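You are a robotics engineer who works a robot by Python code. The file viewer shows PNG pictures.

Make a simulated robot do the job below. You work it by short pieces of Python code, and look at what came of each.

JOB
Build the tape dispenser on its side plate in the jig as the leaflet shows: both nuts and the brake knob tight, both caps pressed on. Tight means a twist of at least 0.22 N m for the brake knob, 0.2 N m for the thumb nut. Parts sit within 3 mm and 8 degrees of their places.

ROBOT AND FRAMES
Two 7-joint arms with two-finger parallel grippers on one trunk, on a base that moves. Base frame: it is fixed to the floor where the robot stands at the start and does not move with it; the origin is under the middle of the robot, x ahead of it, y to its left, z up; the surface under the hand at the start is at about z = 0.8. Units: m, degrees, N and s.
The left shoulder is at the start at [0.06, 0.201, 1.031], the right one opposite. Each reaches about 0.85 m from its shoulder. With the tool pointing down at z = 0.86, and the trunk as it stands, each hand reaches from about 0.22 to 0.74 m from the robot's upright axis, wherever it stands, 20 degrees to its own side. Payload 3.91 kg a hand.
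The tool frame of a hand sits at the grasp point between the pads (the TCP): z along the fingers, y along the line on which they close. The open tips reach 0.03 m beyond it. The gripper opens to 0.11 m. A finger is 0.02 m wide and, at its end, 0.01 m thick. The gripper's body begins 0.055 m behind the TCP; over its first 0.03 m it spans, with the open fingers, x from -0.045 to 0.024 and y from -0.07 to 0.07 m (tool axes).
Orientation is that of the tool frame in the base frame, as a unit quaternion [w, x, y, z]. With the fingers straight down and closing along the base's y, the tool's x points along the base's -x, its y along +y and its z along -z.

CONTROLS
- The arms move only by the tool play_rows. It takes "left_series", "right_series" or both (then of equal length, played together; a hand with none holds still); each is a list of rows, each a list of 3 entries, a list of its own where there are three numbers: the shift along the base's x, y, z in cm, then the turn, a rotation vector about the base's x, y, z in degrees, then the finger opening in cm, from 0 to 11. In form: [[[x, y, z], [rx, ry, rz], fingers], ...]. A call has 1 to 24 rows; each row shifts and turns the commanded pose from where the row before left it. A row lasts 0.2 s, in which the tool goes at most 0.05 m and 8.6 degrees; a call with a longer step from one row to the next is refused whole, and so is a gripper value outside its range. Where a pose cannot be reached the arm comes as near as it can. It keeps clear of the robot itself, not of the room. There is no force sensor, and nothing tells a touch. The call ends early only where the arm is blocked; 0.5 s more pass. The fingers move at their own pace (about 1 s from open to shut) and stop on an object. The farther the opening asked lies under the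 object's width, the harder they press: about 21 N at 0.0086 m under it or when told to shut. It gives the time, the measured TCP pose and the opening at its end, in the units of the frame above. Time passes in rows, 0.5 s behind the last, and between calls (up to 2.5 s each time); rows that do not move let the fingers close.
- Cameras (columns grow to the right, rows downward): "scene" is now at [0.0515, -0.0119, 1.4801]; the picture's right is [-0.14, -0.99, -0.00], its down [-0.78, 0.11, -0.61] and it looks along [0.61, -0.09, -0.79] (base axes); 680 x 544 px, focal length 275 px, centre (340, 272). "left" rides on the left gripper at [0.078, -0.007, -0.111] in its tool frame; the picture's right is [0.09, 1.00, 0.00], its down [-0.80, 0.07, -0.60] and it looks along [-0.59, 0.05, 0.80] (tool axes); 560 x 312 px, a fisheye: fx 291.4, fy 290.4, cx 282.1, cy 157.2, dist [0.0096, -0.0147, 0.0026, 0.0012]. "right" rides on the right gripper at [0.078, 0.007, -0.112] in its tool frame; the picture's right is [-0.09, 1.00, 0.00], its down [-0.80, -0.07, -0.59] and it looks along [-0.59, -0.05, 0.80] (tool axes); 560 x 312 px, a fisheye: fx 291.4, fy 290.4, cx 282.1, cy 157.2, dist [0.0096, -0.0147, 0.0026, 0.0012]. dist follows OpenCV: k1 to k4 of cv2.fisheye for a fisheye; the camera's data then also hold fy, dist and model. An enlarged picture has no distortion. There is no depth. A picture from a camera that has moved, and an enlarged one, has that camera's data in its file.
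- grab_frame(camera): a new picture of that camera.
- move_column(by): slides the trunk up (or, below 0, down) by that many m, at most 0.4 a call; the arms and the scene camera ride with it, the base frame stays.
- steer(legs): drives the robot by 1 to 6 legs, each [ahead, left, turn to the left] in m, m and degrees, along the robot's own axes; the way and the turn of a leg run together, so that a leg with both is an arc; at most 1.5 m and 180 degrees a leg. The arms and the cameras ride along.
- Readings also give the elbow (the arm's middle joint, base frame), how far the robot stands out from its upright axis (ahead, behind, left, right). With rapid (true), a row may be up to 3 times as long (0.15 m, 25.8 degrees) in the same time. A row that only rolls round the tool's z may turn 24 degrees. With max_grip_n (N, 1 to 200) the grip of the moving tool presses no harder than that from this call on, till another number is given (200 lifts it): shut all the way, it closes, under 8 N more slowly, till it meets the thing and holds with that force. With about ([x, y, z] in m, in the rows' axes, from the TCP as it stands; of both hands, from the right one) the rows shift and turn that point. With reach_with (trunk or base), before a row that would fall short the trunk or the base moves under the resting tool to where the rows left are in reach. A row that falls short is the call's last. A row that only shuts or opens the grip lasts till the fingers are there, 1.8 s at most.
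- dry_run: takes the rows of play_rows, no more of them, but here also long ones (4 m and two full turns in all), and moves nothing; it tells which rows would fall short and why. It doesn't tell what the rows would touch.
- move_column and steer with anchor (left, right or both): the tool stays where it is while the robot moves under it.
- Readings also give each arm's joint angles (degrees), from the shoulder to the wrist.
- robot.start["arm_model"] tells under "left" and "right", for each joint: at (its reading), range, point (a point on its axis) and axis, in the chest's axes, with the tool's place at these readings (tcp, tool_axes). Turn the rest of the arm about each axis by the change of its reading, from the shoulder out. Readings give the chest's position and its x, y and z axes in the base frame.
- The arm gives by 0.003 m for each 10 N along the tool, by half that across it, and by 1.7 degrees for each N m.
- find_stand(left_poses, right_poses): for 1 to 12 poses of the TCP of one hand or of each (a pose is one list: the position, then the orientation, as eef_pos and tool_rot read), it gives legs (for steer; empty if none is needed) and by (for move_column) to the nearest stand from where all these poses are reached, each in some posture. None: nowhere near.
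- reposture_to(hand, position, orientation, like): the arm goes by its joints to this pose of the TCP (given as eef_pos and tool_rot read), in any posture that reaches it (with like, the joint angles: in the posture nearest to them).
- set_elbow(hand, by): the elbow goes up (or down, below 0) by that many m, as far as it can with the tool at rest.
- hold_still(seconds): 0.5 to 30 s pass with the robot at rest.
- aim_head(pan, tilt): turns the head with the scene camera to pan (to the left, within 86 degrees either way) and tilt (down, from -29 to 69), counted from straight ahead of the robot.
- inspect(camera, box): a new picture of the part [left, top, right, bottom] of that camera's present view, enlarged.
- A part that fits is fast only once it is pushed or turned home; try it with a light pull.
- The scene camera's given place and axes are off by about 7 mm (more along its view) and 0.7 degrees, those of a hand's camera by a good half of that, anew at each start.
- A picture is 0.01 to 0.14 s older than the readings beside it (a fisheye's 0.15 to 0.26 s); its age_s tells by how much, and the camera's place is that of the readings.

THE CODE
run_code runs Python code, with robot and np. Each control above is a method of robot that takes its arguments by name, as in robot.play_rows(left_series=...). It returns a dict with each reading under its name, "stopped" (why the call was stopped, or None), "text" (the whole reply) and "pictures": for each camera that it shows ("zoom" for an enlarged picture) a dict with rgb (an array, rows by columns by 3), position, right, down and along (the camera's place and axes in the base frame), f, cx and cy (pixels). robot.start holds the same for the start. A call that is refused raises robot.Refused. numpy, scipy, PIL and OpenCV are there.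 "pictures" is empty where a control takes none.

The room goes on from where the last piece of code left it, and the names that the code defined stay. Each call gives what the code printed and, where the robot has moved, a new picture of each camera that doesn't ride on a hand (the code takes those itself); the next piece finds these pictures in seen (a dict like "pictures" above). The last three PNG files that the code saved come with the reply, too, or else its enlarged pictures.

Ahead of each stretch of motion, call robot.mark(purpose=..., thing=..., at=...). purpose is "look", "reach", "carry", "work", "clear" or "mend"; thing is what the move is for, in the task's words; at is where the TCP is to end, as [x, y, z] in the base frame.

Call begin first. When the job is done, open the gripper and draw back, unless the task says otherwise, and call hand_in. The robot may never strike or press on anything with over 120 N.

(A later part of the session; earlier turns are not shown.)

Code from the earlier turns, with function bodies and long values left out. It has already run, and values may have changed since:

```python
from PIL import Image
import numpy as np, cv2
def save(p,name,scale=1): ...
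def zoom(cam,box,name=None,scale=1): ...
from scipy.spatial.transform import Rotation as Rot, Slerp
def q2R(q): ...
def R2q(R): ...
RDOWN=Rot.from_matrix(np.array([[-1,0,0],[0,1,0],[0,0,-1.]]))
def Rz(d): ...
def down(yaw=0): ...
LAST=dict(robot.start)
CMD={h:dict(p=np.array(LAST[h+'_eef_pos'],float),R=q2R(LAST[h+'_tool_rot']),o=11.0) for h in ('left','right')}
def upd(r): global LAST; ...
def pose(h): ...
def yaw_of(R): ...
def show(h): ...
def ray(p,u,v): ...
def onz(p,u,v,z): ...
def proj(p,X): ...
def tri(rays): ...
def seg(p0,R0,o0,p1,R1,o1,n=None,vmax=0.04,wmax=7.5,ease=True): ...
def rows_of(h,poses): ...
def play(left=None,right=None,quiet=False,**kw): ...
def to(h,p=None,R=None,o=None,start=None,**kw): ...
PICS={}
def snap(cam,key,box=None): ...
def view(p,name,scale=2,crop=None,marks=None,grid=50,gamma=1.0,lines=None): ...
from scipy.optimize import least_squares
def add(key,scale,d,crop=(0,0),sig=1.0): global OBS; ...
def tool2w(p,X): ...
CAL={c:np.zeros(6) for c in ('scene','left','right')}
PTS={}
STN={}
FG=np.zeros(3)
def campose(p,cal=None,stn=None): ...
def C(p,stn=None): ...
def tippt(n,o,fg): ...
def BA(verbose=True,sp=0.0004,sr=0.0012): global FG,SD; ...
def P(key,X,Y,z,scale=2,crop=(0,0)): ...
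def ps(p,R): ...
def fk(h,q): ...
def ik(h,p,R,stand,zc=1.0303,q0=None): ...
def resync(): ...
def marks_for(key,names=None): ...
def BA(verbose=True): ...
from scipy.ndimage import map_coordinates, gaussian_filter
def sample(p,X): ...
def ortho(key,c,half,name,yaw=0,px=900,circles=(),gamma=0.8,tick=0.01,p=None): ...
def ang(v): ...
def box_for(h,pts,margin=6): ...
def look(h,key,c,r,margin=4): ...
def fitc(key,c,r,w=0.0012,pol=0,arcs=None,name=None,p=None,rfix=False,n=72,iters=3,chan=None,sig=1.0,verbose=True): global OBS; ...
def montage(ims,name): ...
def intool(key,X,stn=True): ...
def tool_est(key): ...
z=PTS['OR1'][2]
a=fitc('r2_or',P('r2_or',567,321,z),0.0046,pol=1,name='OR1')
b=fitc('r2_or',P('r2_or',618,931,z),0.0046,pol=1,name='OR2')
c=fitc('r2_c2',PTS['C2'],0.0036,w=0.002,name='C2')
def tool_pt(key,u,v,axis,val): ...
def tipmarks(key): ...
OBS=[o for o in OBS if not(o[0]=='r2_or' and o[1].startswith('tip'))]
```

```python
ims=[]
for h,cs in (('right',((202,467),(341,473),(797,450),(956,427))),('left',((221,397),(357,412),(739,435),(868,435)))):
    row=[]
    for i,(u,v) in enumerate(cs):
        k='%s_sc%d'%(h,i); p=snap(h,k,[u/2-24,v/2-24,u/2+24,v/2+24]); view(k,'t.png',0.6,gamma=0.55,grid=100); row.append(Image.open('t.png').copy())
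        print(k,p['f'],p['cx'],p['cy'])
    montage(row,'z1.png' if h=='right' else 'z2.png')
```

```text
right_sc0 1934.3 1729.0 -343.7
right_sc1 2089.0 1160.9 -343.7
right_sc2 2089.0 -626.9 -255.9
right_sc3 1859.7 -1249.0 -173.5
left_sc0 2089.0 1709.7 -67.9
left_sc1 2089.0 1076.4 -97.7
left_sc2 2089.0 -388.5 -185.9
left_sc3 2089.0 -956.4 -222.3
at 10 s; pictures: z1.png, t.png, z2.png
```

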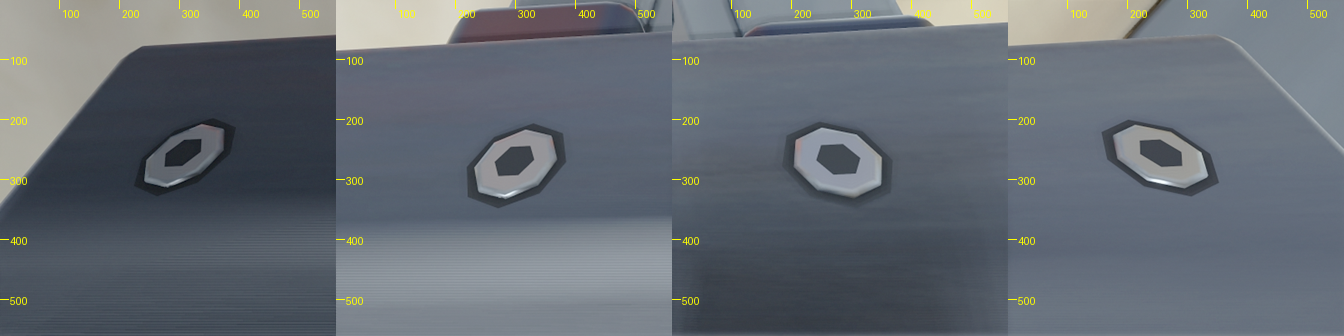

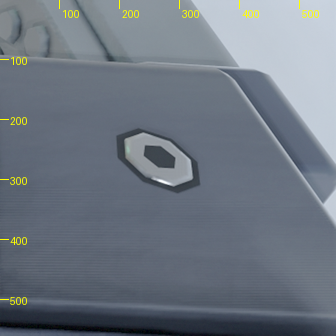

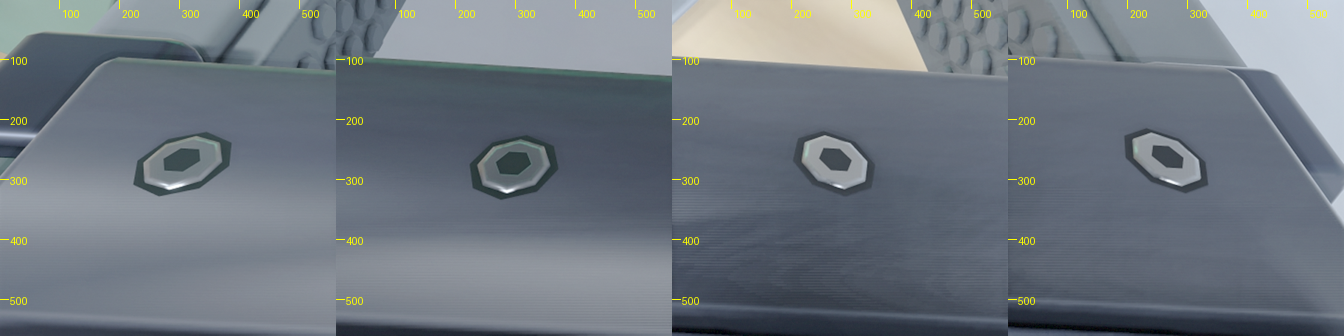

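```python
for h,cs in (('right',((183,153),(178,160.5),(166,159),(153,153))),('left',((181.5,160),(177,162),(163,159.5),(160,156.5)))):
    for i,c_ in enumerate(cs): add('%s_sc%d'%(h,i),0.6,{'scr:%s:%d'%(h,i):c_},sig=2.0)
add('r2_or',2,{'tip:right:+-':(246,717),'tip:right:--':(293,937),'tip:right:++':(928,660)},sig=1.5)
from scipy.sparse import lil_matrix
from scipy.optimize._numdiff import approx_derivative, group_columns
PAR={}
def isT(n): return n[:4] in ('tip:','scr:')
FIXED={}
def BA(verbose=True,sp=0.0007,sr=0.0025):
    global FG,SD
    st=lambda k:(PICS[k]['cam'],PICS[k]['t'])
    names=[n for n in sorted({o[1] for o in OBS if not isT(o[1])}) if len({st(o[0]) for o in OBS if o[1]==n})>=2]
    obs=[o for o in OBS if o[1] in names or isT(o[1])]
    B={}
    for c in CAL: B[('cal',c)]=(CAL[c],np.zeros(6),(1 if c=='scene' else 0.6)*np.array([.012,.012,.012,.007,.007,.012]))
    B[('fg',)]=(FG,np.array([0,.0005,0]),np.array([.0005,.001,.0004]))
    s0=np.array([.0245,.025,.045,-.065]); B[('scr',)]=(PAR.get(('scr',),s0),s0,np.array([.001,.003,.003,.003]))
    def fo(o):
        p=PICS[o[0]]; h=o[1].split(':')[1]; return ('fo',h,round(p['open'] if p['cam']==h else p['tools'][h][2],3))
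    for o in obs:
        B[('stn',st(o[0]))]=(STN.get(st(o[0]),np.zeros(6)),np.zeros(6),np.array([sr]*3+[sp]*3))
        if o[1].startswith('tip:'): B[fo(o)]=(PAR.get(fo(o),np.zeros(2)),np.zeros(2),np.array([.0015,.0003]))
    for n in names:
        if n not in PTS: PTS[n]=tri([ray(C(o[0]),o[2],o[3]) for o in obs if o[1]==n])[0]
        B[('pt',n)]=(PTS[n],PTS[n],np.ones(3))
    I={}; i=0
    for k,v in B.items(): I[k]=np.arange(i,i+len(v[0])); i+=len(v[0])
    x0,mu,sg=[np.concatenate([v[j] for v in B.values()]) for j in range(3)]
    keys=sorted({o[0] for o in obs}); byk={k:[o for o in obs if o[0]==k] for k in keys}
    def res(x):
        out=[]
        for k in keys:
            p=PICS[k]; stn=x[I[('stn',st(k))]]; pos,Bm=campose(p,x[I[('cal',p['cam'])]],stn); Xs=[]
            for o in byk[k]:
                if isT(o[1]):
                    h=o[1].split(':')[1]; own=h==p['cam']; tp,tR,op=(p['tp'],p['tR'],p['open']) if own else p['tools'][h]
                    if o[1][0]=='t': f=x[I[fo(o)]]; L=tippt(o[1],op+f[1],x[I[('fg',)]])+[0,f[0],0]
                    else: s=x[I[('scr',)]]; L=np.array([s[0],(-s[2],-s[1],s[1],s[2])[int(o[1][-1])],s[3]])
                    X=tp+Rot.from_rotvec(stn[:3]).apply(tR.apply(L))+stn[3:] if own else tp+tR.apply(L)
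                else: X=x[I[('pt',o[1])]]
                Xs.append(X)
            Y=(np.array(Xs)-pos)@Bm
            uv=np.stack([p['cx']+p['f']*Y[:,0]/Y[:,2],p['cy']+p['f']*Y[:,1]/Y[:,2]],1)
            out.append(((uv-np.array([[o[2],o[3]] for o in byk[k]]))/np.array([[o[4]] for o in byk[k]])).ravel())
        out.append((x-mu)/sg); return np.concatenate(out)
    m=len(res(x0)); Sp=lil_matrix((m,len(x0)),dtype=int); r=0
    for k in keys:
        for o in byk[k]:
            bl=[('cal',PICS[k]['cam']),('stn',st(k))]+([('fg',),fo(o)] if o[1].startswith('tip:') else [('scr',)] if o[1].startswith('scr:') else [('pt',o[1])])
            for b in bl:
                for c_ in I[b]: Sp[r,c_]=1; Sp[r+1,c_]=1
            r+=2
    for j in range(len(x0)): Sp[r+j,j]=1
    Sp=Sp.tocsr(); g=group_columns(Sp); x=x0.copy()
    for it in range(8):
        rr=res(x); J=approx_derivative(res,x,method='2-point',abs_step=1e-7,sparsity=(Sp,g),f0=rr).toarray()
        w=np.ones(m); e=np.repeat(np.hypot(rr[0:r:2],rr[1:r:2]),2); w[:r]=1/np.sqrt(1+(e/2.5)**2) if it>0 else 1
        H=J.T@(J*w[:,None]); dx=-np.linalg.solve(H,J.T@(w*rr)); x+=dx
        if it>1 and np.abs(dx).max()<1e-5: break
    rr=res(x); sd=np.sqrt(np.diag(np.linalg.inv(H))); SD={}
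    for k in B:
        v=x[I[k]].copy(); PAR[k]=v
        if k[0]=='cal': CAL[k[1]]=v
        elif k[0]=='stn': STN[k[1]]=v
        elif k[0]=='pt': PTS[k[1]]=v; SD[k[1]]=sd[I[k]]
        elif k[0]=='fg': FG=v
    r=0; big=[]
    for k in keys:
        for o in byk[k]:
            if np.hypot(*rr[r:r+2])>2.2: big.append((k,o[1],np.round(rr[r:r+2]*o[4],1).tolist()))
            r+=2
    print('rms',np.sqrt(np.mean(rr[:r]**2)).round(2),'big',big)
    for c in CAL: print(c,'rot deg',np.degrees(CAL[c][:3]).round(2),'t mm',(CAL[c][3:]*1000).round(1),'sd',np.degrees(sd[I[('cal',c)]][:3]).round(2),(sd[I[('cal',c)]][3:]*1000).round(1))
    if verbose is True: print({k:(v*1000).round(2) for k,v in PAR.items() if k[0] in('fg','scr','fo')})
    if verbose:
        for n in (names if verbose is True else verbose): print(n,PTS[n].round(4),(SD[n]*1000).round(1))
BA()
print(intool('r2_or',PTS['OR1']).round(4),intool('r2_or',PTS['OR2']).round(4),tool_est('r2_or')[0],CMD['right']['p'])
```

```text
rms 0.4 big [('l1_fa', 'tip:left:--', [0.8, -3.5]), ('l1_fb', 'tip:left:++', [-5.2, 0.6]), ('r0_fb', 'tip:right:-+', [1.0, 3.2])]
scene rot deg [ 0.34 -0.52 -0.42] t mm [ 2.  -6.5 -6.4] sd [0.16 0.12 0.12] [1.2 1.5 0.9]
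left rot deg [0.08 0.17 0.18] t mm [ 2.9  2.1 -3.8] sd [0.16 0.1  0.05] [0.2 0.5 0.7]
right rot deg [ 0.35 -0.55 -0.17] t mm [-3.4  1.9 11.2] sd [0.15 0.08 0.04] [0.1 0.5 0.6]
{('fg',): array([-0.27,  1.09,  0.06]), ('scr',): array([ 26.21,  24.14,  44.01, -67.03]), ('fo', 'right', 0.11): array([-2.31, -0.8 ]), ('fo', 'left', 0.11): array([-0.65,  0.78]), ('fo', 'right', 0.048): array([-0.11,  0.05])}
AX [ 0.5931 -0.0193  0.8938] [0.7 0.4 1.1]
BD1 [ 0.7134 -0.3718  0.8575] [1.  0.8 1.5]
BD2 [ 0.7066 -0.3863  0.8568] [1.  0.9 1.5]
BL1 [ 0.6884 -0.2955  0.8197] [1.  0.7 1.4]
BL2 [ 0.7419 -0.2814  0.8198] [1.1 0.8 1.5]
C1 [ 0.5551 -0.404   0.8085] [0.8 0.7 1.2]
C2 [ 0.5931 -0.4637  0.8087] [0.8 0.6 1.1]
CA1 [ 0.4623 -0.4978  0.8178] [ 4.8  7.4 10.4]
CA2 [ 0.4547 -0.5364  0.8184] [4.1 7.4 9.3]
F [ 0.6191 -0.1025  0.8833] [0.7 0.4 1.1]
H1 [0.4625 0.0431 0.8537] [0.6 0.4 1. ]
H2 [0.5135 0.0205 0.8536] [0.7 0.4 1.1]
HUB [0.5887 0.335  0.862 ] [1.1 0.7 1.3]
KN [0.4038 0.1953 0.8203] [0.7 0.5 1.1]
M [ 0.5768 -0.0871  0.8686] [0.7 0.4 1. ]
N [ 0.5508 -0.1208  0.883 ] [0.6 0.4 1. ]
NU1 [ 0.5233 -0.3057  0.8182] [0.8 0.6 1.2]
NU2 [ 0.5665 -0.3357  0.8178] [0.8 0.6 1.2]
OR1 [ 0.7114 -0.4702  0.8199] [0.7 0.7 1.5]
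OR2 [ 0.73   -0.5226  0.8198] [0.8 1.1 1.7]
P1 [ 0.5882 -0.1418  0.8519] [0.7 0.5 1.1]
P2 [ 0.6042 -0.1413  0.852 ] [0.7 0.5 1.1]
PEG [0.4323 0.1802 0.8171] [0.7 0.4 1.1]
RED [0.4312 0.2506 0.8176] [0.8 0.5 1.2]
RO [ 0.4751 -0.395   0.8505] [0.9 0.9 1.7]
SW [0.4747 0.2415 0.8055] [0.9 0.5 1.3]
T1 [ 0.4572 -0.254   0.8565] [1.2 0.6 2.4]
T2 [ 0.8059 -0.3702  0.8561] [1.5 1.1 1.8]
W1 [ 0.7792 -0.4574  0.8178] [1.3 1.1 1.8]
W2 [ 0.7802 -0.512   0.8184] [1.3 1.3 1.8]
WH [0.4302 0.321  0.8171] [0.8 0.7 1.3]
b1 [0.4759 0.059  0.8143] [0.8 0.4 1.1]
b2 [0.4507 0.0267 0.8146] [0.7 0.4 1. ]
b3 [ 0.5396 -0.0729  0.8145] [0.7 0.4 1.1]
b4 [ 0.5755 -0.1526  0.8148] [1.  0.5 1.6]
b5 [ 0.6382 -0.0565  0.8142] [0.9 0.5 1.3]
b6 [0.6092 0.0256 0.8144] [1.1 0.6 1.6]
[0.0296 0.0003 0.053 ] [-0.026   0.0002  0.053 ] [ 0.72108366 -0.49834483  0.87288884] [ 0.7212941  -0.49557448  0.872     ]
at 10 s; pictures: none, as the robot has not moved
```

```python
def path(h,wps,R=None,o=None,vmax=0.04,wmax=7.5,acc=0.012,blend=0.04,rspan=(0,1),ospan=(0,1),start=None,vend=0.004):
    """flowing path through waypoints (corners rounded); turn and opening are spread over parts (fractions) of its length"""
    p0,R0,o0=start if start is not None else (CMD[h]['p'],CMD[h]['R'],CMD[h]['o'])
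    W=[np.array(p0,float)]+[np.array(w,float) for w in wps]; pts=[W[0]]
    for i in range(1,len(W)-1):
        a,b,c=W[i-1],W[i],W[i+1]; la,lc=np.linalg.norm(b-a),np.linalg.norm(c-b)
        A=b+(a-b)/la*min(blend,la*0.5); Cc=b+(c-b)/lc*min(blend,lc*0.5)
        pts+=[(1-t)**2*A+2*t*(1-t)*b+t*t*Cc for t in np.linspace(0,1,20)]
    pts=np.array(pts+[W[-1]]); s=np.r_[0,np.cumsum(np.linalg.norm(np.diff(pts,axis=0),axis=1)+1e-9)]; L=s[-1]
    u=np.linspace(0,1,801); Pp=np.stack([np.interp(u*L,s,pts[:,k]) for k in range(3)],1)
    rv=np.zeros(3) if R is None else (np.array(R,float) if isinstance(R,(list,tuple,np.ndarray)) else (R*R0.inv()).as_rotvec())
    sm=lambda t:(0.5*t+0.5*(3*t*t-2*t**3)); fr=sm(np.clip((u-rspan[0])/(rspan[1]-rspan[0]),0,1)); fo=np.clip((u-ospan[0])/(ospan[1]-ospan[0]),0,1)
    ds=L/800; dth=np.degrees(np.linalg.norm(rv))*np.diff(fr); um=(u[1:]+u[:-1])/2*L
    v=np.minimum(vmax,np.sqrt(vend**2+2*acc*np.minimum(um,L-um)))
    T=np.r_[0,np.cumsum(np.maximum(ds/v,dth/wmax))]; n=max(1,int(np.ceil(T[-1]))); uu=np.interp(np.arange(1,n+1)*T[-1]/n,T,u)
    o1=o0 if o is None else o
    return [(np.array([np.interp(t,u,Pp[:,k]) for k in range(3)]),Rot.from_rotvec(rv*np.interp(t,u,fr))*R0,o0+(o1-o0)*np.interp(t,u,fo)) for t in uu]
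def grip(last,o,n=1): return [(last[0],last[1],o)]*n
def cur(h): return (CMD[h]['p'],CMD[h]['R'],CMD[h]['o'])
h='right'
p=CMD[h]['p']+CMD[h]['R'].apply([0.0018,0.0002,0.035])
seq=path(h,[p],o=4.4); seq+=grip(seq[-1],0)
r=play(right=seq)
view(snap('right','r3'),'z1.png',2,gamma=0.8)
```

```text
right pos [ 0.7207 -0.4947  0.8385] cmd-diff mm [-0.2 -0.9  1.5] yaw -70.5 z [ 0.001  0.002 -1.   ] rotdiff [ 0.09 -0.07  0.14] open 0.0305 J [35.9, 42.5, -15.3, 68.0, -4.1, 56.0, 56.4] t 11.9
at 12 s; pictures: scene, z1.png
```

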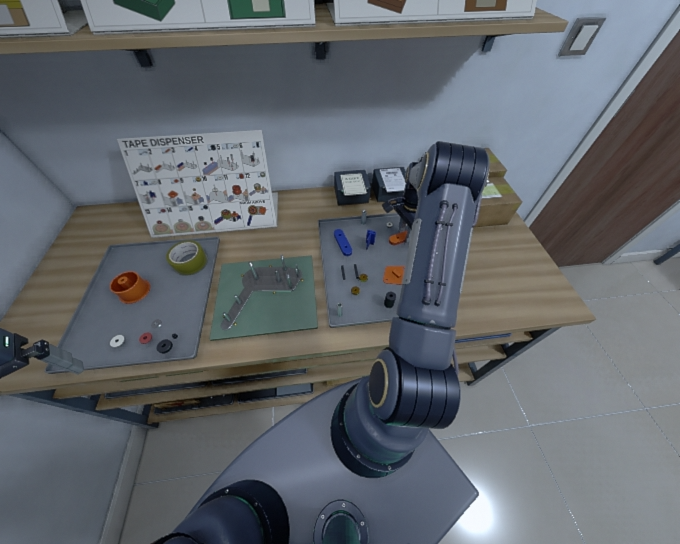

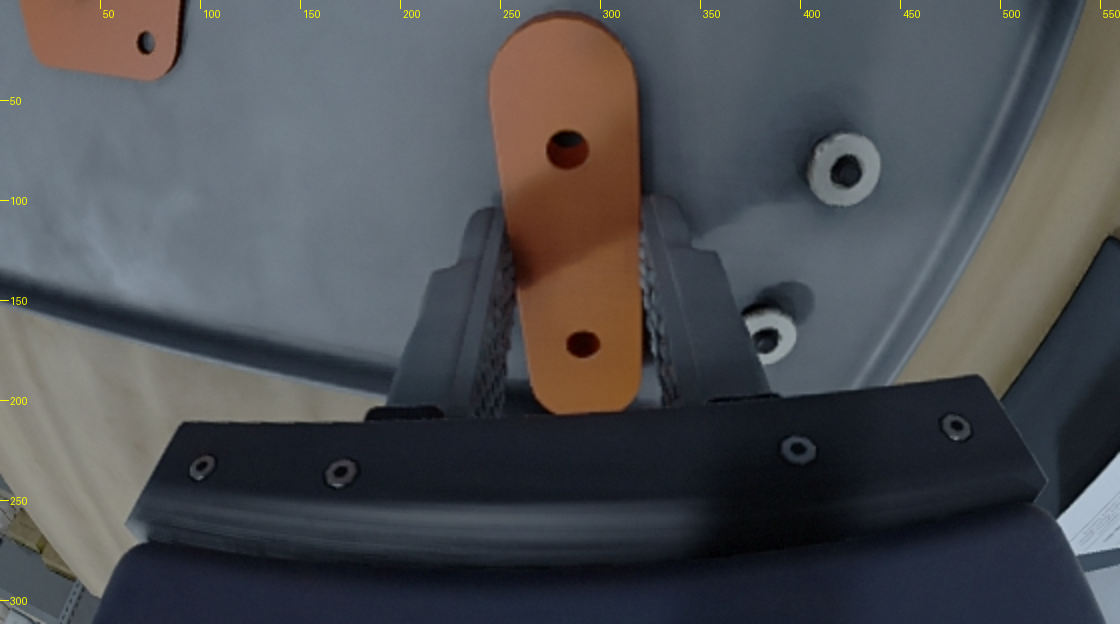

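```python
look('right','r3_or',[PTS['OR1'],PTS['OR2']],0.012); look('right','r3_c2',PTS['C2'],0.012); look('right','r3_w1',PTS['W1'],0.016)
a=fitc('r3_or',PTS['OR1'],0.0047,w=0.003,pol=1); b=fitc('r3_or',PTS['OR2'],0.0047,w=0.003,pol=1)
c=fitc('r3_c2',PTS['C2'],0.0034,w=0.002,name='C2')
print(intool('r3_or',a[0]).round(4),intool('r3_or',b[0]).round(4),np.linalg.norm(a[0]-b[0]))
w=fitc('r3_w1',PTS['W1']-[0,0,0.005],0.0104,w=0.003,pol=-1,name='W1o'); w=fitc('r2_w1',PTS['W1']-[0,0,0.005],0.0104,w=0.003,pol=-1,name='W1o')
HY=ang(PTS['H2']-PTS['H1']); hc=(PTS['H1']+PTS['H2'])/2
tgt=hc+down(HY).apply([0,-0.030,0]); tgt[2]=0.8536+0.034+0.012
robot.mark(purpose='carry',thing='orange grip half',at=[hc[0],hc[1],0.846])
p0=CMD[h]['p']
r=play(right=path(h,[[p0[0],p0[1],0.945],[0.53,-0.07,0.95],tgt],R=down(HY),rspan=(0.12,0.9),blend=0.07))
view(snap('right','r4'),'z1.png',2,gamma=0.8)
look('right','r4_h',[PTS['H1'],PTS['H2'],CMD[h]['p']+CMD[h]['R'].apply([0.028,0,0.018]),CMD[h]['p']+CMD[h]['R'].apply([-0.028,0,0.018])],0.012); view('r4_h','z2.png',2,gamma=0.8,marks=marks_for('r4_h'))
```

```text
fit r3_or [ 0.70964 -0.47154  0.81994] d 9.43 mad 0.039 n 72
fit r3_or [ 0.72735 -0.52383  0.81981] d 9.39 mad 0.038 n 72
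fit C2 [ 0.59304 -0.46454  0.80871] d 6.72 mad 0.006 n 72
[ 0.0255 -0.0027  0.0186] [-0.0297 -0.0035  0.0186] 0.05521412943019357
fit W1o [ 0.77867 -0.45858  0.81276] d 21.00 mad 0.123 n 72
fit W1o [ 0.78039 -0.45724  0.81276] d 21.03 mad 0.104 n 71
right pos [0.4753 0.0035 0.8997] cmd-diff mm [-0.5 -0.9  0.1] yaw -24.0 z [-0.    -0.002 -1.   ] rotdiff [-0.11  0.02 -0.08] open 0.0305 J [-23.3, 43.9, 0.4, 93.4, -23.4, 53.4, 93.4] t 16.7
at 17 s; pictures: scene, z1.png, z2.png
```

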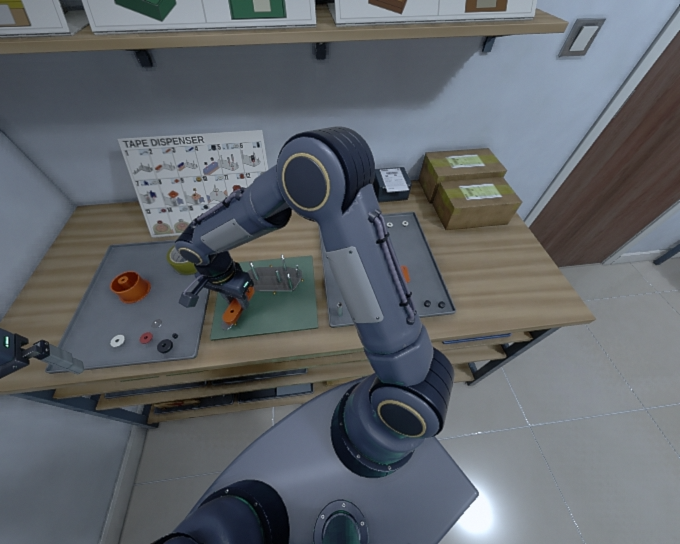

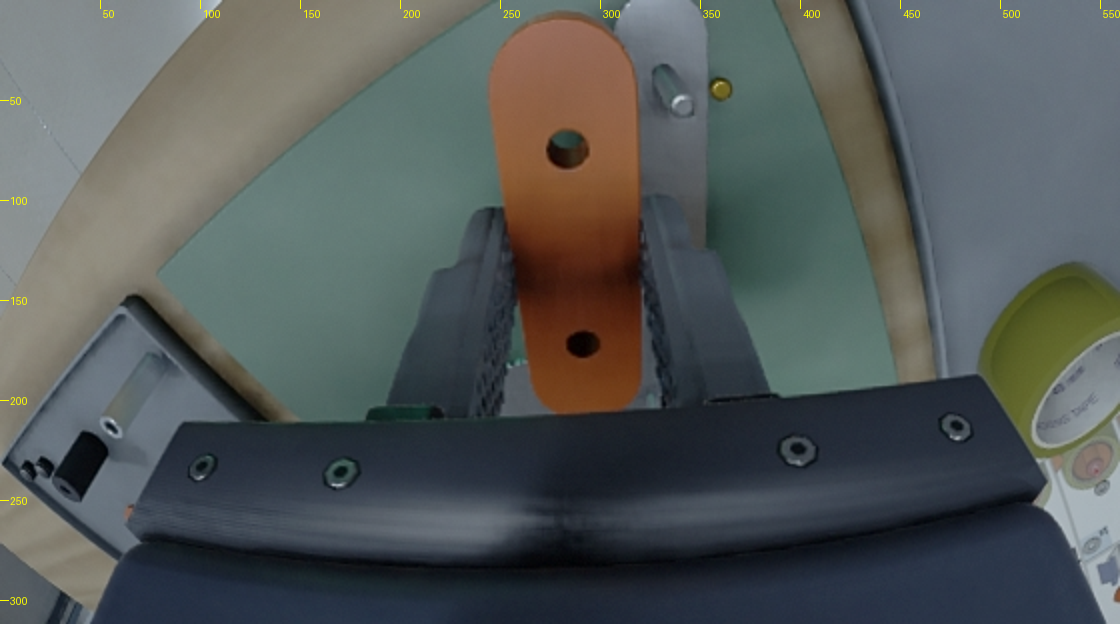

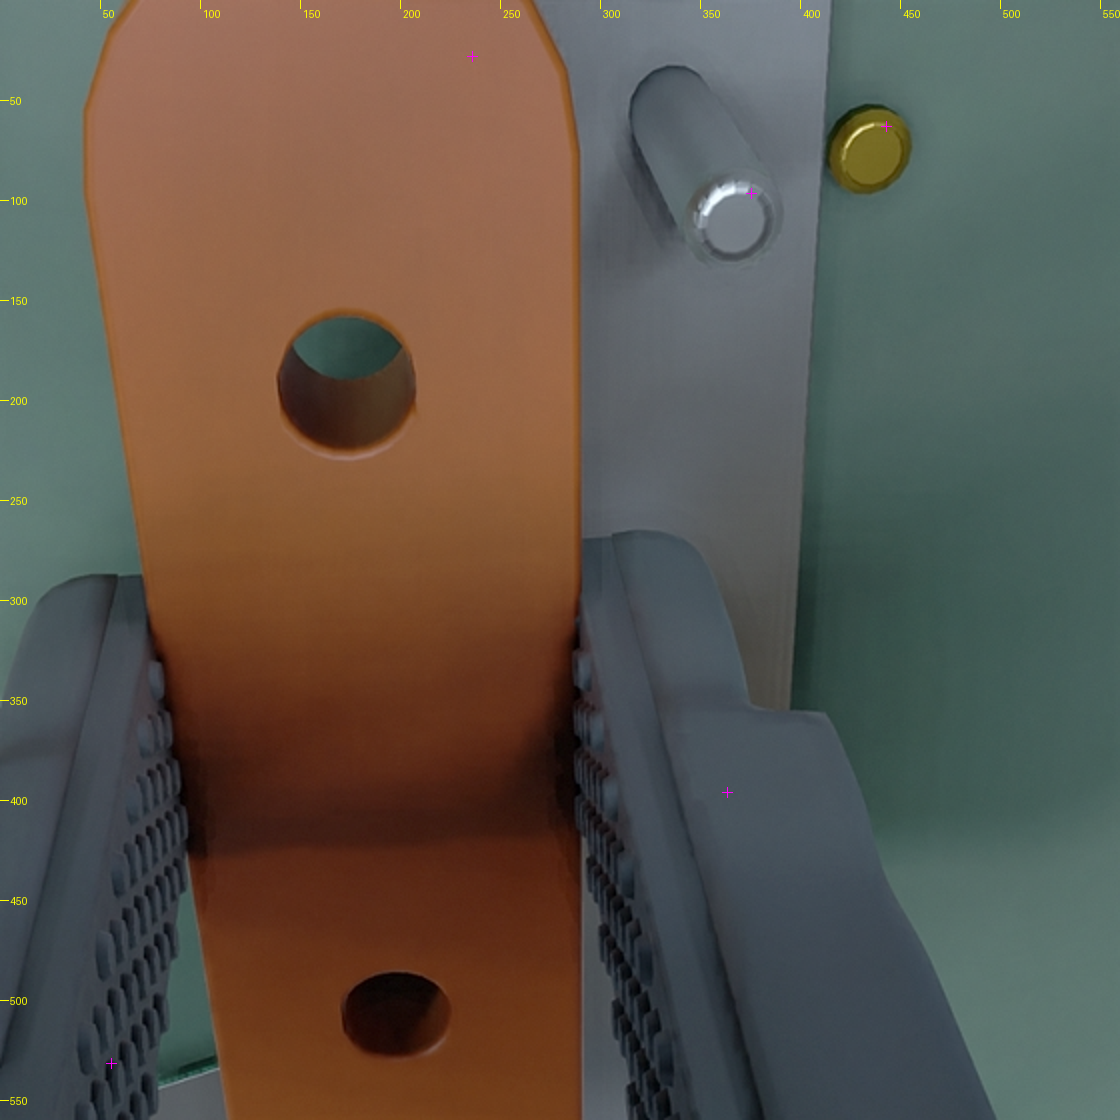

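```python
look('right','r4_h1',[P('r4_h',732,222,PTS['H1'][2]),P('r4_h',871,153,PTS['b1'][2])],0.007)
a=fitc('r4_h1',P('r4_h',732,222,PTS['H1'][2]),0.0027,w=0.0007,pol=-1,name='H1'); b=fitc('r4_h1',P('r4_h',871,153,PTS['b1'][2]),0.0028,w=0.0007,pol=-1,name='b1')
snap('right','r4_t',[10,170,90,250]); view('r4_t','z2.png',1.5,gamma=0.8,marks=marks_for('r4_t'))
montage([ortho('r4_h1',a[0],0.007,None,px=450,circles=[a,(a[0],.004)],tick=.002),ortho('r4_h1',b[0],0.007,None,px=450,circles=[b],tick=.002)],'z1.png')
def held(key,c_tool,r,**kw):
    """fit a circle that rides with the tool (plane normal = tool z); returns centre in the tool frame"""
    p=C(key); tp,tR=tool_est(key); M=(RDOWN*tR.inv()).as_matrix(); q=dict(p)
    q.update(position=M@(p['position']-tp),right=M@p['right'],down=M@p['down'],along=M@p['along'])
    c,r=fitc(key,RDOWN.apply(c_tool),r,p=q,verbose=False,**kw); ct=RDOWN.inv().apply(c)
    print('held',(ct*1000).round(2),'d %.2f'%(2000*r))
    held.im=ortho(key,c,max(0.007,r*1.5),None,px=450,circles=[(c,r)],tick=.002,p=q)
    return ct,r
hA=held('r4_h',[0.0255,-0.0027,0.0183],0.0047,w=0.002,pol=1); hB=held('r4_h',[-0.0297,-0.0035,0.0183],0.0047,w=0.002,pol=1)
print('spacing',np.linalg.norm(hA[0]-hB[0]))
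snap('left','l3_h',[50,60,120,130]); view('l3_h','z3.png',2,gamma=0.8,marks=marks_for('l3_h'))
print(intool('r4_h1',a[0]).round(4))
```

```text
fit H1 [0.46347 0.0413  0.85368] d 5.41 mad 0.069 n 65
fit b1 [0.47751 0.05687 0.81435] d 5.71 mad 0.053 n 69
held [25.52 -0.87 18.3 ] d 9.79
held [-30.19  -1.59  18.3 ] d 9.33
spacing 0.05571649786109359
[0.0262 0.0298 0.046 ]
at 17 s; pictures: z2.png, z1.png, z3.png
```

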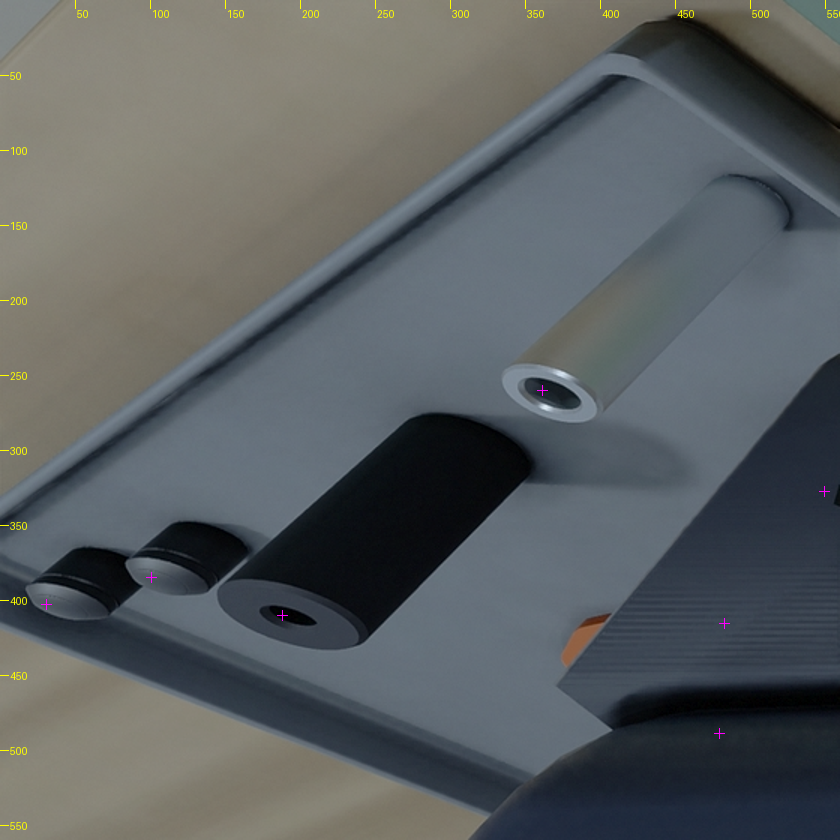

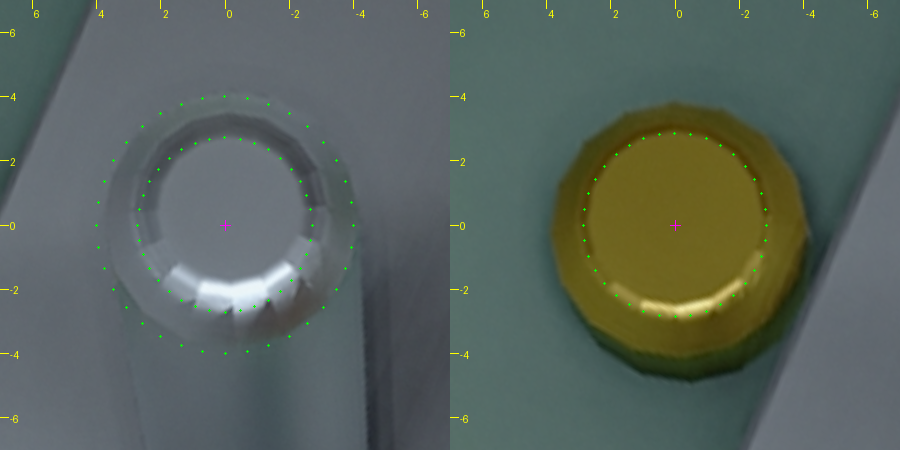

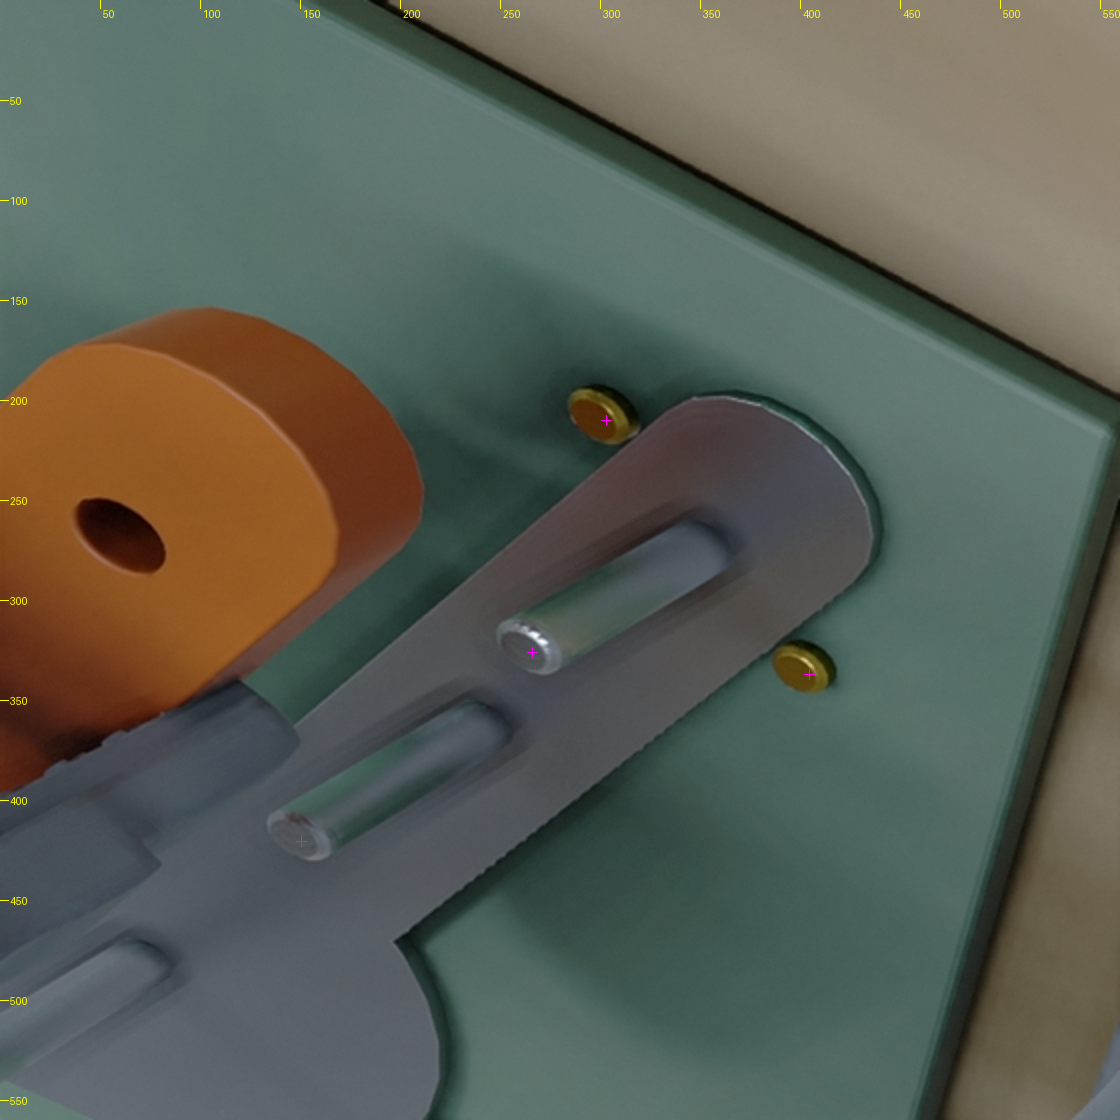

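```python
r=robot.grab_frame(camera='right'); print({k:v for k,v in r.items() if k!='pictures'})
seenk=set()
for k,p in PICS.items():
    if p['cam']=='scene' or 'tp' not in p: continue
    key=(p['cam'],p['t'],tuple(np.round(p['position'],4)))
    if key in seenk: continue
    seenk.add(key); Ri=p['tR'].inv()
    print(k,p['cam'],p['t'],(Ri.apply(p['position']-p['tp'])*1000).round(2),Ri.apply(p['right']).round(4),Ri.apply(p['along']).round(4),p['position'])
```

```text
{'stopped': None, 'text': 'taken', 'taken': ''}
l0_R left 0.0 [  78.42   -6.48 -111.56] [0.0876 0.9961 0.0037] [-0.5948  0.0493  0.8024] [0.3917 0.1122 1.1679]
l1 left 2.4 [  78.6   -6.7 -112.6] [8.840e-02 9.961e-01 9.000e-04] [-0.5926  0.052   0.8038] [0.3203 0.2741 1.1678]
r0 right 2.4 [  79.25    6.44 -109.68] [-8.720e-02  9.962e-01  3.000e-04] [-0.594  -0.0522  0.8027] [ 0.3066 -0.2179  1.2223]
r1 right 5.7 [  78.38    6.3  -113.75] [-9.030e-02  9.959e-01  5.000e-04] [-0.5923 -0.0542  0.8038] [ 0.4233 -0.2322  1.2239]
l2 left 5.7 [  79.27   -7.67 -112.24] [ 0.0883  0.9961 -0.0014] [-0.5957  0.0539  0.8015] [0.1894 0.1995 1.1675]
r2 right 10.4 [  79.85    8.86 -111.67] [-8.92e-02  9.96e-01  8.00e-04] [-0.5928 -0.0538  0.8035] [ 0.7024 -0.4206  0.985 ]
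_tmp right 16.7 [  77.32    7.57 -112.35] [-8.820e-02  9.961e-01  3.000e-04] [-0.5917 -0.0526  0.8046] [0.4078 0.0421 1.012 ]
left_sc0 left 10.4 [  77.96   -6.09 -110.6 ] [ 8.800e-02  9.961e-01 -1.000e-04] [-0.5944  0.0526  0.8025] [0.1902 0.2002 1.1672]
r3 right 11.9 [  77.41    6.07 -111.6 ] [-9.100e-02  9.958e-01  9.000e-04] [-0.5912 -0.0548  0.8047] [ 0.7004 -0.4199  0.9502]
l3_h left 16.7 [  79.75   -7.5  -112.64] [9.020e-02 9.959e-01 5.000e-04] [-0.5935  0.0534  0.8031] [0.1892 0.2002 1.1678]
at 17 s; pictures: none, as the robot has not moved
```

```python
MOUNT={}
for h_,s_ in (('left',-1),('right',1)):
    al=np.array([-0.593,-s_*0.053,0.8035]); al/=np.linalg.norm(al); ri=np.array([-s_*0.0888,0.996,0.0]); ri-=al*(ri@al); ri/=np.linalg.norm(ri)
    MOUNT[h_]=(np.array([0.0783,s_*0.007,-0.1115]),Rot.from_matrix(np.stack([ri,np.cross(al,ri),al],1)))
def derive(p):
    Bc=Rot.from_matrix(np.stack([p['right'],p['down'],p['along']],1)); mp,mR=MOUNT[p['cam']]
    p['tR']=Bc*mR.inv(); p['tp']=np.array(p['position'])-p['tR'].apply(mp)
for k,p in PICS.items():
    if p['cam']!='scene' and 'rp' not in p: p['rp'],p['rR']=p['tp'],p['tR']; derive(p)
for k,kk,h_ in (('s_rf','r0_fa','right'),('s_lf','l1_fa','left')): PICS[k]['tools']={h_:((PICS[kk]['tp']+PICS[kk]['rp'])/2,PICS[kk]['tR'],PICS[kk]['open'])}
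def snap(cam,key,box=None):
    r=robot.grab_frame(camera=cam) if box is None else robot.inspect(camera=cam,box=[int(round(b)) for b in box])
    p=dict(r['pictures'][cam if box is None else 'zoom']); p['cam']=cam
    if cam!='scene':
        p['rp'],p['rR']=pose(cam); p['open']=LAST[cam+'_opening']; p['cp'],p['cR']=CMD[cam]['p'].copy(),CMD[cam]['R']; derive(p)
    p['t']=LAST['time_s']; PICS[key]=p; return p
def stn_prior(p):
    if 'rp' not in p: return np.zeros(6),np.array([.002]*3+[.0007]*3)
    return np.r_[(p['rR']*p['tR'].inv()).as_rotvec(),p['rp']-p['tp']]/2,np.array([.0018]*3+[.0005]*3)
import inspect as _insp
BA_SRC='''
def BA(verbose=True):
    global FG,SD
    st=lambda k:(PICS[k]['cam'],PICS[k]['t'])
    names=[n for n in sorted({o[1] for o in OBS if not isT(o[1])}) if len({st(o[0]) for o in OBS if o[1]==n})>=2]
    obs=[o for o in OBS if o[1] in names or isT(o[1])]
    B={}
    for c in CAL: B[('cal',c)]=(CAL[c],np.zeros(6),(1 if c=='scene' else 0.6)*np.array([.012,.012,.012,.007,.007,.012]))
    B[('fg',)]=(FG,np.array([0,.0005,0]),np.array([.0005,.001,.0004]))
    s0=np.array([.0245,.025,.045,-.065]); B[('scr',)]=(PAR.get(('scr',),s0),s0,np.array([.001,.003,.003,.003]))
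    def fo(o):
        p=PICS[o[0]]; h=o[1].split(':')[1]; return ('fo',h,round(p['open'] if p['cam']==h else p['tools'][h][2],3))
    for o in obs:
        B[('stn',st(o[0]))]=(STN.get(st(o[0]),np.zeros(6)),)+stn_prior(PICS[o[0]])
        if o[1].startswith('tip:'): B[fo(o)]=(PAR.get(fo(o),np.zeros(2)),np.zeros(2),np.array([.0003,.0003]))
    for n in names:
        if n not in PTS: PTS[n]=tri([ray(C(o[0]),o[2],o[3]) for o in obs if o[1]==n])[0]
        B[('pt',n)]=(PTS[n],PTS[n],np.ones(3))
    I={}; i=0
    for k,v in B.items(): I[k]=np.arange(i,i+len(v[0])); i+=len(v[0])
    x0,mu,sg=[np.concatenate([v[j] for v in B.values()]) for j in range(3)]
    keys=sorted({o[0] for o in obs}); byk={k:[o for o in obs if o[0]==k] for k in keys}
    def res(x):
        out=[]
        for k in keys:
            p=PICS[k]; stn=x[I[('stn',st(k))]]; pos,Bm=campose(p,x[I[('cal',p['cam'])]],stn); Xs=[]
            for o in byk[k]:
                if isT(o[1]):
                    h=o[1].split(':')[1]; own=h==p['cam']; tp,tR,op=(p['tp'],p['tR'],p['open']) if own else p['tools'][h]
                    if o[1][0]=='t': f=x[I[fo(o)]]; L=tippt(o[1],op+f[1],x[I[('fg',)]])+[0,f[0],0]
                    else: s=x[I[('scr',)]]; L=np.array([s[0],(-s[2],-s[1],s[1],s[2])[int(o[1][-1])],s[3]])
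                    X=tp+Rot.from_rotvec(stn[:3]).apply(tR.apply(L))+stn[3:] if own else tp+tR.apply(L)
                else: X=x[I[('pt',o[1])]]
                Xs.append(X)
            Y=(np.array(Xs)-pos)@Bm
            uv=np.stack([p['cx']+p['f']*Y[:,0]/Y[:,2],p['cy']+p['f']*Y[:,1]/Y[:,2]],1)
            out.append(((uv-np.array([[o[2],o[3]] for o in byk[k]]))/np.array([[o[4]] for o in byk[k]])).ravel())
        out.append((x-mu)/sg); return np.concatenate(out)
    m=len(res(x0)); Sp=lil_matrix((m,len(x0)),dtype=int); r=0
    for k in keys:
        for o in byk[k]:
            bl=[('cal',PICS[k]['cam']),('stn',st(k))]+([('fg',),fo(o)] if o[1].startswith('tip:') else [('scr',)] if o[1].startswith('scr:') else [('pt',o[1])])
            for b in bl:
                for c_ in I[b]: Sp[r,c_]=1; Sp[r+1,c_]=1
            r+=2
    for j in range(len(x0)): Sp[r+j,j]=1
    Sp=Sp.tocsr(); g=group_columns(Sp); x=x0.copy()
    for it in range(8):
        rr=res(x); J=approx_derivative(res,x,method='2-point',abs_step=1e-7,sparsity=(Sp,g),f0=rr).toarray()
        w=np.ones(m); e=np.repeat(np.hypot(rr[0:r:2],rr[1:r:2]),2); w[:r]=1/np.sqrt(1+(e/2.5)**2) if it>0 else 1
        H=J.T@(J*w[:,None]); dx=-np.linalg.solve(H,J.T@(w*rr)); x+=dx
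        if it>1 and np.abs(dx).max()<1e-5: break
    rr=res(x); sd=np.sqrt(np.diag(np.linalg.inv(H))); SD={}
    for k in B:
        v=x[I[k]].copy(); PAR[k]=v
        if k[0]=='cal': CAL[k[1]]=v
        elif k[0]=='stn': STN[k[1]]=v
        elif k[0]=='pt': PTS[k[1]]=v; SD[k[1]]=sd[I[k]]
        elif k[0]=='fg': FG=v
    r=0; big=[]
    for k in keys:
        for o in byk[k]:
            if np.hypot(*rr[r:r+2])>2.2: big.append((k,o[1],np.round(rr[r:r+2]*o[4],1).tolist()))
            r+=2
    print('rms',np.sqrt(np.mean(rr[:r]**2)).round(2),'big',big)
    for c in CAL:
        if verbose is True or c==h: print(c,'rot deg',np.degrees(CAL[c][:3]).round(2),'t mm',(CAL[c][3:]*1000).round(1),'sd',np.degrees(sd[I[('cal',c)]][:3]).round(2),(sd[I[('cal',c)]][3:]*1000).round(1))
    if verbose is True: print({k:(v*1000).round(2) for k,v in PAR.items() if k[0] in('fg','scr','fo')})
    if verbose:
        for n in (names if verbose is True else verbose): print(n,PTS[n].round(4),(SD[n]*1000).round(1))
'''
exec(BA_SRC)
add('l3_h',2,dict(H1=(526,649),H2=(294,838),b1=(800,667),b2=(599,417)),sig=1.5)
add('r4_t',1.5,dict(T1=(552,393),RO=(288,616)),sig=1.5)
add('r4_t',1.5,dict(CA1=(168,578),CA2=(66,601)),sig=4)
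BA()
for k in ('r2_or','r3_c2','r4_h1'): print(k,tool_est(k)[0].round(4))
print(CMD['right']['p'])
```

```text
rms 0.3 big []
scene rot deg [ 0.44 -0.39 -0.37] t mm [-1.  -4.8 -5.6] sd [0.12 0.1  0.1 ] [1.1 1.2 0.9]
left rot deg [-0.15  0.11  0.19] t mm [ 3.7  1.5 -2.7] sd [0.12 0.07 0.04] [0.1 0.4 0.6]
right rot deg [ 0.27 -0.62 -0.19] t mm [-1.5  0.2 10.7] sd [0.11 0.06 0.04] [0.1 0.4 0.6]
{('fg',): array([-0.25,  1.01,  0.  ]), ('scr',): array([ 24.39,  25.05,  45.66, -64.97]), ('fo', 'right', 0.11): array([-0.07,  0.08]), ('fo', 'left', 0.11): array([ 0.04, -0.05]), ('fo', 'right', 0.048): array([ 0.03, -0.01])}
AX [ 0.5929 -0.0182  0.8936] [0.6 0.4 1. ]
BD1 [ 0.7136 -0.371   0.8569] [0.9 0.7 1.3]
BD2 [ 0.7068 -0.3855  0.8561] [0.9 0.7 1.3]
BL1 [ 0.6884 -0.2946  0.8193] [0.8 0.6 1.2]
BL2 [ 0.7419 -0.2807  0.8194] [1.  0.7 1.3]
C1 [ 0.5554 -0.4032  0.8074] [0.6 0.6 1.1]
C2 [ 0.5934 -0.463   0.8074] [0.5 0.4 0.8]
CA1 [ 0.4632 -0.4984  0.815 ] [1.1 1.9 1.9]
CA2 [ 0.4556 -0.5377  0.8149] [1.1 2.  1.9]
F [ 0.6189 -0.1014  0.8831] [0.6 0.4 1. ]
H1 [0.4625 0.0443 0.8532] [0.4 0.3 0.8]
H2 [0.5136 0.0217 0.8533] [0.6 0.3 0.9]
HUB [0.5891 0.3354 0.8618] [1.  0.5 1.2]
KN [0.4043 0.1963 0.82  ] [0.5 0.4 1. ]
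M [ 0.5767 -0.0859  0.8683] [0.5 0.3 0.9]
N [ 0.5507 -0.1195  0.8826] [0.5 0.3 0.9]
NU1 [ 0.5234 -0.3045  0.8173] [0.6 0.5 1.1]
NU2 [ 0.5667 -0.3347  0.8169] [0.6 0.5 1.1]
OR1 [ 0.7121 -0.4697  0.819 ] [0.4 0.5 1.2]
OR2 [ 0.7306 -0.5223  0.8188] [0.5 0.9 1.4]
P1 [ 0.5881 -0.1406  0.8516] [0.6 0.4 1. ]
P2 [ 0.6041 -0.1401  0.8517] [0.6 0.4 1. ]
PEG [0.4327 0.1812 0.8169] [0.6 0.4 1. ]
RED [0.4318 0.2514 0.8174] [0.6 0.4 1.1]
RO [ 0.4749 -0.3938  0.8496] [0.5 0.6 1.1]
SW [0.4752 0.2423 0.8054] [0.7 0.5 1.1]
T1 [ 0.4576 -0.2527  0.855 ] [0.5 0.5 0.9]
T2 [ 0.8061 -0.3696  0.8555] [1.3 0.9 1.5]
W1 [ 0.7797 -0.457   0.817 ] [1.2 1.  1.5]
W1o [ 0.7832 -0.4575  0.8076] [2.5 1.  4.7]
W2 [ 0.7808 -0.5117  0.8176] [1.1 1.1 1.5]
WH [0.4309 0.3216 0.8169] [0.7 0.6 1.2]
b1 [0.4765 0.0598 0.8139] [0.5 0.3 1. ]
b2 [0.451  0.028  0.8142] [0.5 0.3 0.9]
b3 [ 0.5397 -0.0717  0.8142] [0.6 0.3 1. ]
b4 [ 0.5755 -0.1515  0.8145] [0.9 0.4 1.5]
b5 [ 0.6382 -0.0554  0.8141] [0.8 0.4 1.1]
b6 [0.6093 0.0265 0.8143] [1.  0.5 1.5]
r2_or [ 0.7215 -0.4975  0.8728]
r3_c2 [ 0.72   -0.4954  0.8389]
r4_h1 [0.4758 0.0045 0.9002]
[0.4758056  0.00436411 0.8996    ]
at 17 s; pictures: none, as the robot has not moved
```

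```python
for z in (0.0185,0.0195):
    hA=held('r4_h',[0.0255,-0.0005,z],0.0047,w=0.002,pol=1); hB=held('r4_h',[-0.0297,-0.001,z],0.0047,w=0.002,pol=1); print('spacing',np.linalg.norm(hA[0]-hB[0]))
print('H spacing',np.linalg.norm(PTS['H1']-PTS['H2']),np.linalg.norm(PTS['OR1']-PTS['OR2']),np.linalg.norm(PTS['BL1']-PTS['BL2']))
for k in ('r3_or','r3_c2'): print(k,intool(k,PTS['OR1']).round(4),intool(k,PTS['OR2']).round(4))
hA=held('r4_h',[0.0255,-0.0005,0.019],0.0047,w=0.002,pol=1); i1=held.im
# lower rim of the near hole gives the thickness
for zz in (0.033,0.034,0.035): held('r4_h',[hA[0][0],hA[0][1],zz],0.0047,w=0.0015,arcs=[(140,220)],rfix=True)
montage([i1,held.im],'z1.png')
print(intool('r4_h1',PTS['H1']).round(4),intool('r4_h1',PTS['H2']).round(4))
```

```text
held [28.01  0.45 18.5 ] d 9.71
held [-27.34  -0.33  18.5 ] d 9.28
spacing 0.05535528991862817
held [27.65  0.42 19.5 ] d 9.80
held [-28.16  -0.38  19.5 ] d 9.35
spacing 0.055815275623769464
H spacing 0.055833939127840806 0.05580168816778105 0.055281094336013886
r3_or [0.0269 0.0012 0.02  ] [-0.0289  0.001   0.02  ]
r3_c2 [0.0269 0.0012 0.02  ] [-0.0289  0.001   0.02  ]
held [27.83  0.43 19.  ] d 9.75
held [27.65  0.25 33.  ] d 9.40
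held [27.29  0.21 34.  ] d 9.40
held [26.92  0.17 35.  ] d 9.40
[0.0282 0.031  0.047 ] [-0.0276  0.0311  0.0468]
at 17 s; pictures: z1.png
```

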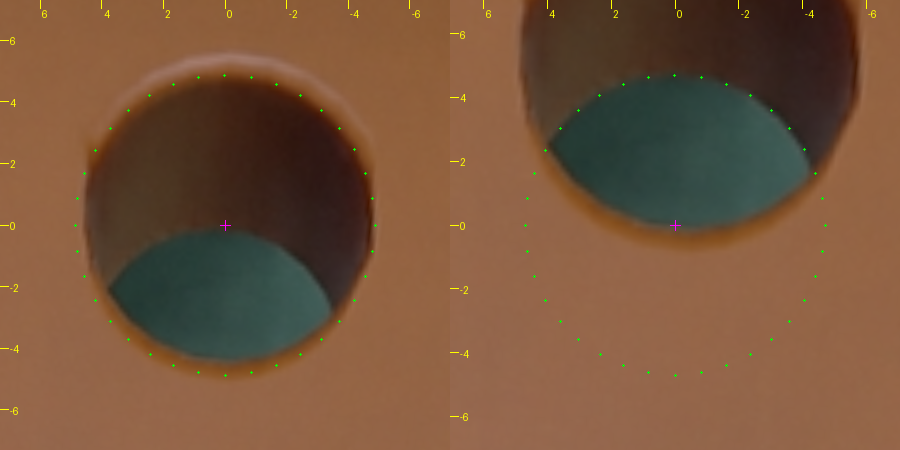

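```python
def align(key,tool_pts,world_pts,ztool,zworld,level=False):
    """command pose that brings these tool points over these world points, with tool height ztool at world height zworld"""
    h=PICS[key]['cam']; tp,tR=tool_est(key); A=np.atleast_2d(tool_pts).astype(float).copy(); A[:,2]=ztool; Wp=np.atleast_2d(world_pts).astype(float)
    Aw=tp+tR.apply(A); d=0.0
    if len(A)>1: d=(ang(Wp[0]-Wp[1])-ang(Aw[0]-Aw[1])+180)%360-180
    m=tp+(Rz(d)*tR).apply(A.mean(0)); t=Wp.mean(0); t[2]=zworld
    print('shift mm',((t-m)*1000).round(2),'turn %.2f'%d)
    return PICS[key]['cp']+(t-m),Rz(d)*PICS[key]['cR']
for k in ('r4_h','r4_h1'): PICS[k]['cp'],PICS[k]['cR']=CMD[h]['p'].copy(),CMD[h]['R']
HA,HB=np.array([.0277,.00035,.0195]),np.array([-.0281,-.00038,.0195])
p,R=align('r4_h1',[HA,HB],[PTS['H1'],PTS['H2']],0.0345,PTS['H1'][2]+0.003)
r=play(right=path(h,[p+[0,0,0.006],p],R=R,blend=0.006,rspan=(0,.7)))
view(snap('right','r5'),'z1.png',2,gamma=0.8)
look('right','r5_h',CMD[h]['p']+CMD[h]['R'].apply(HA),0.008); view('r5_h','z2.png',1.5,gamma=0.6,marks=marks_for('r5_h',['H1']))
snap('left','l4_h',[45,60,115,130]); view('l4_h','z3.png',2,gamma=0.8,marks=marks_for('l4_h'))
```

```text
shift mm [12.14 28.6  -9.52] turn 0.87
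right pos [0.4886 0.0322 0.8911] cmd-diff mm [ 0.7 -0.8  1. ] yaw -23.2 z [ 0.004 -0.001 -1.   ] rotdiff [-0.05 -0.22 -0.11] open 0.0305 J [-23.6, 48.9, 0.5, 86.5, -23.2, 55.2, 92.3] t 17.9
at 18 s; pictures: scene, z1.png, z2.png, z3.png
```

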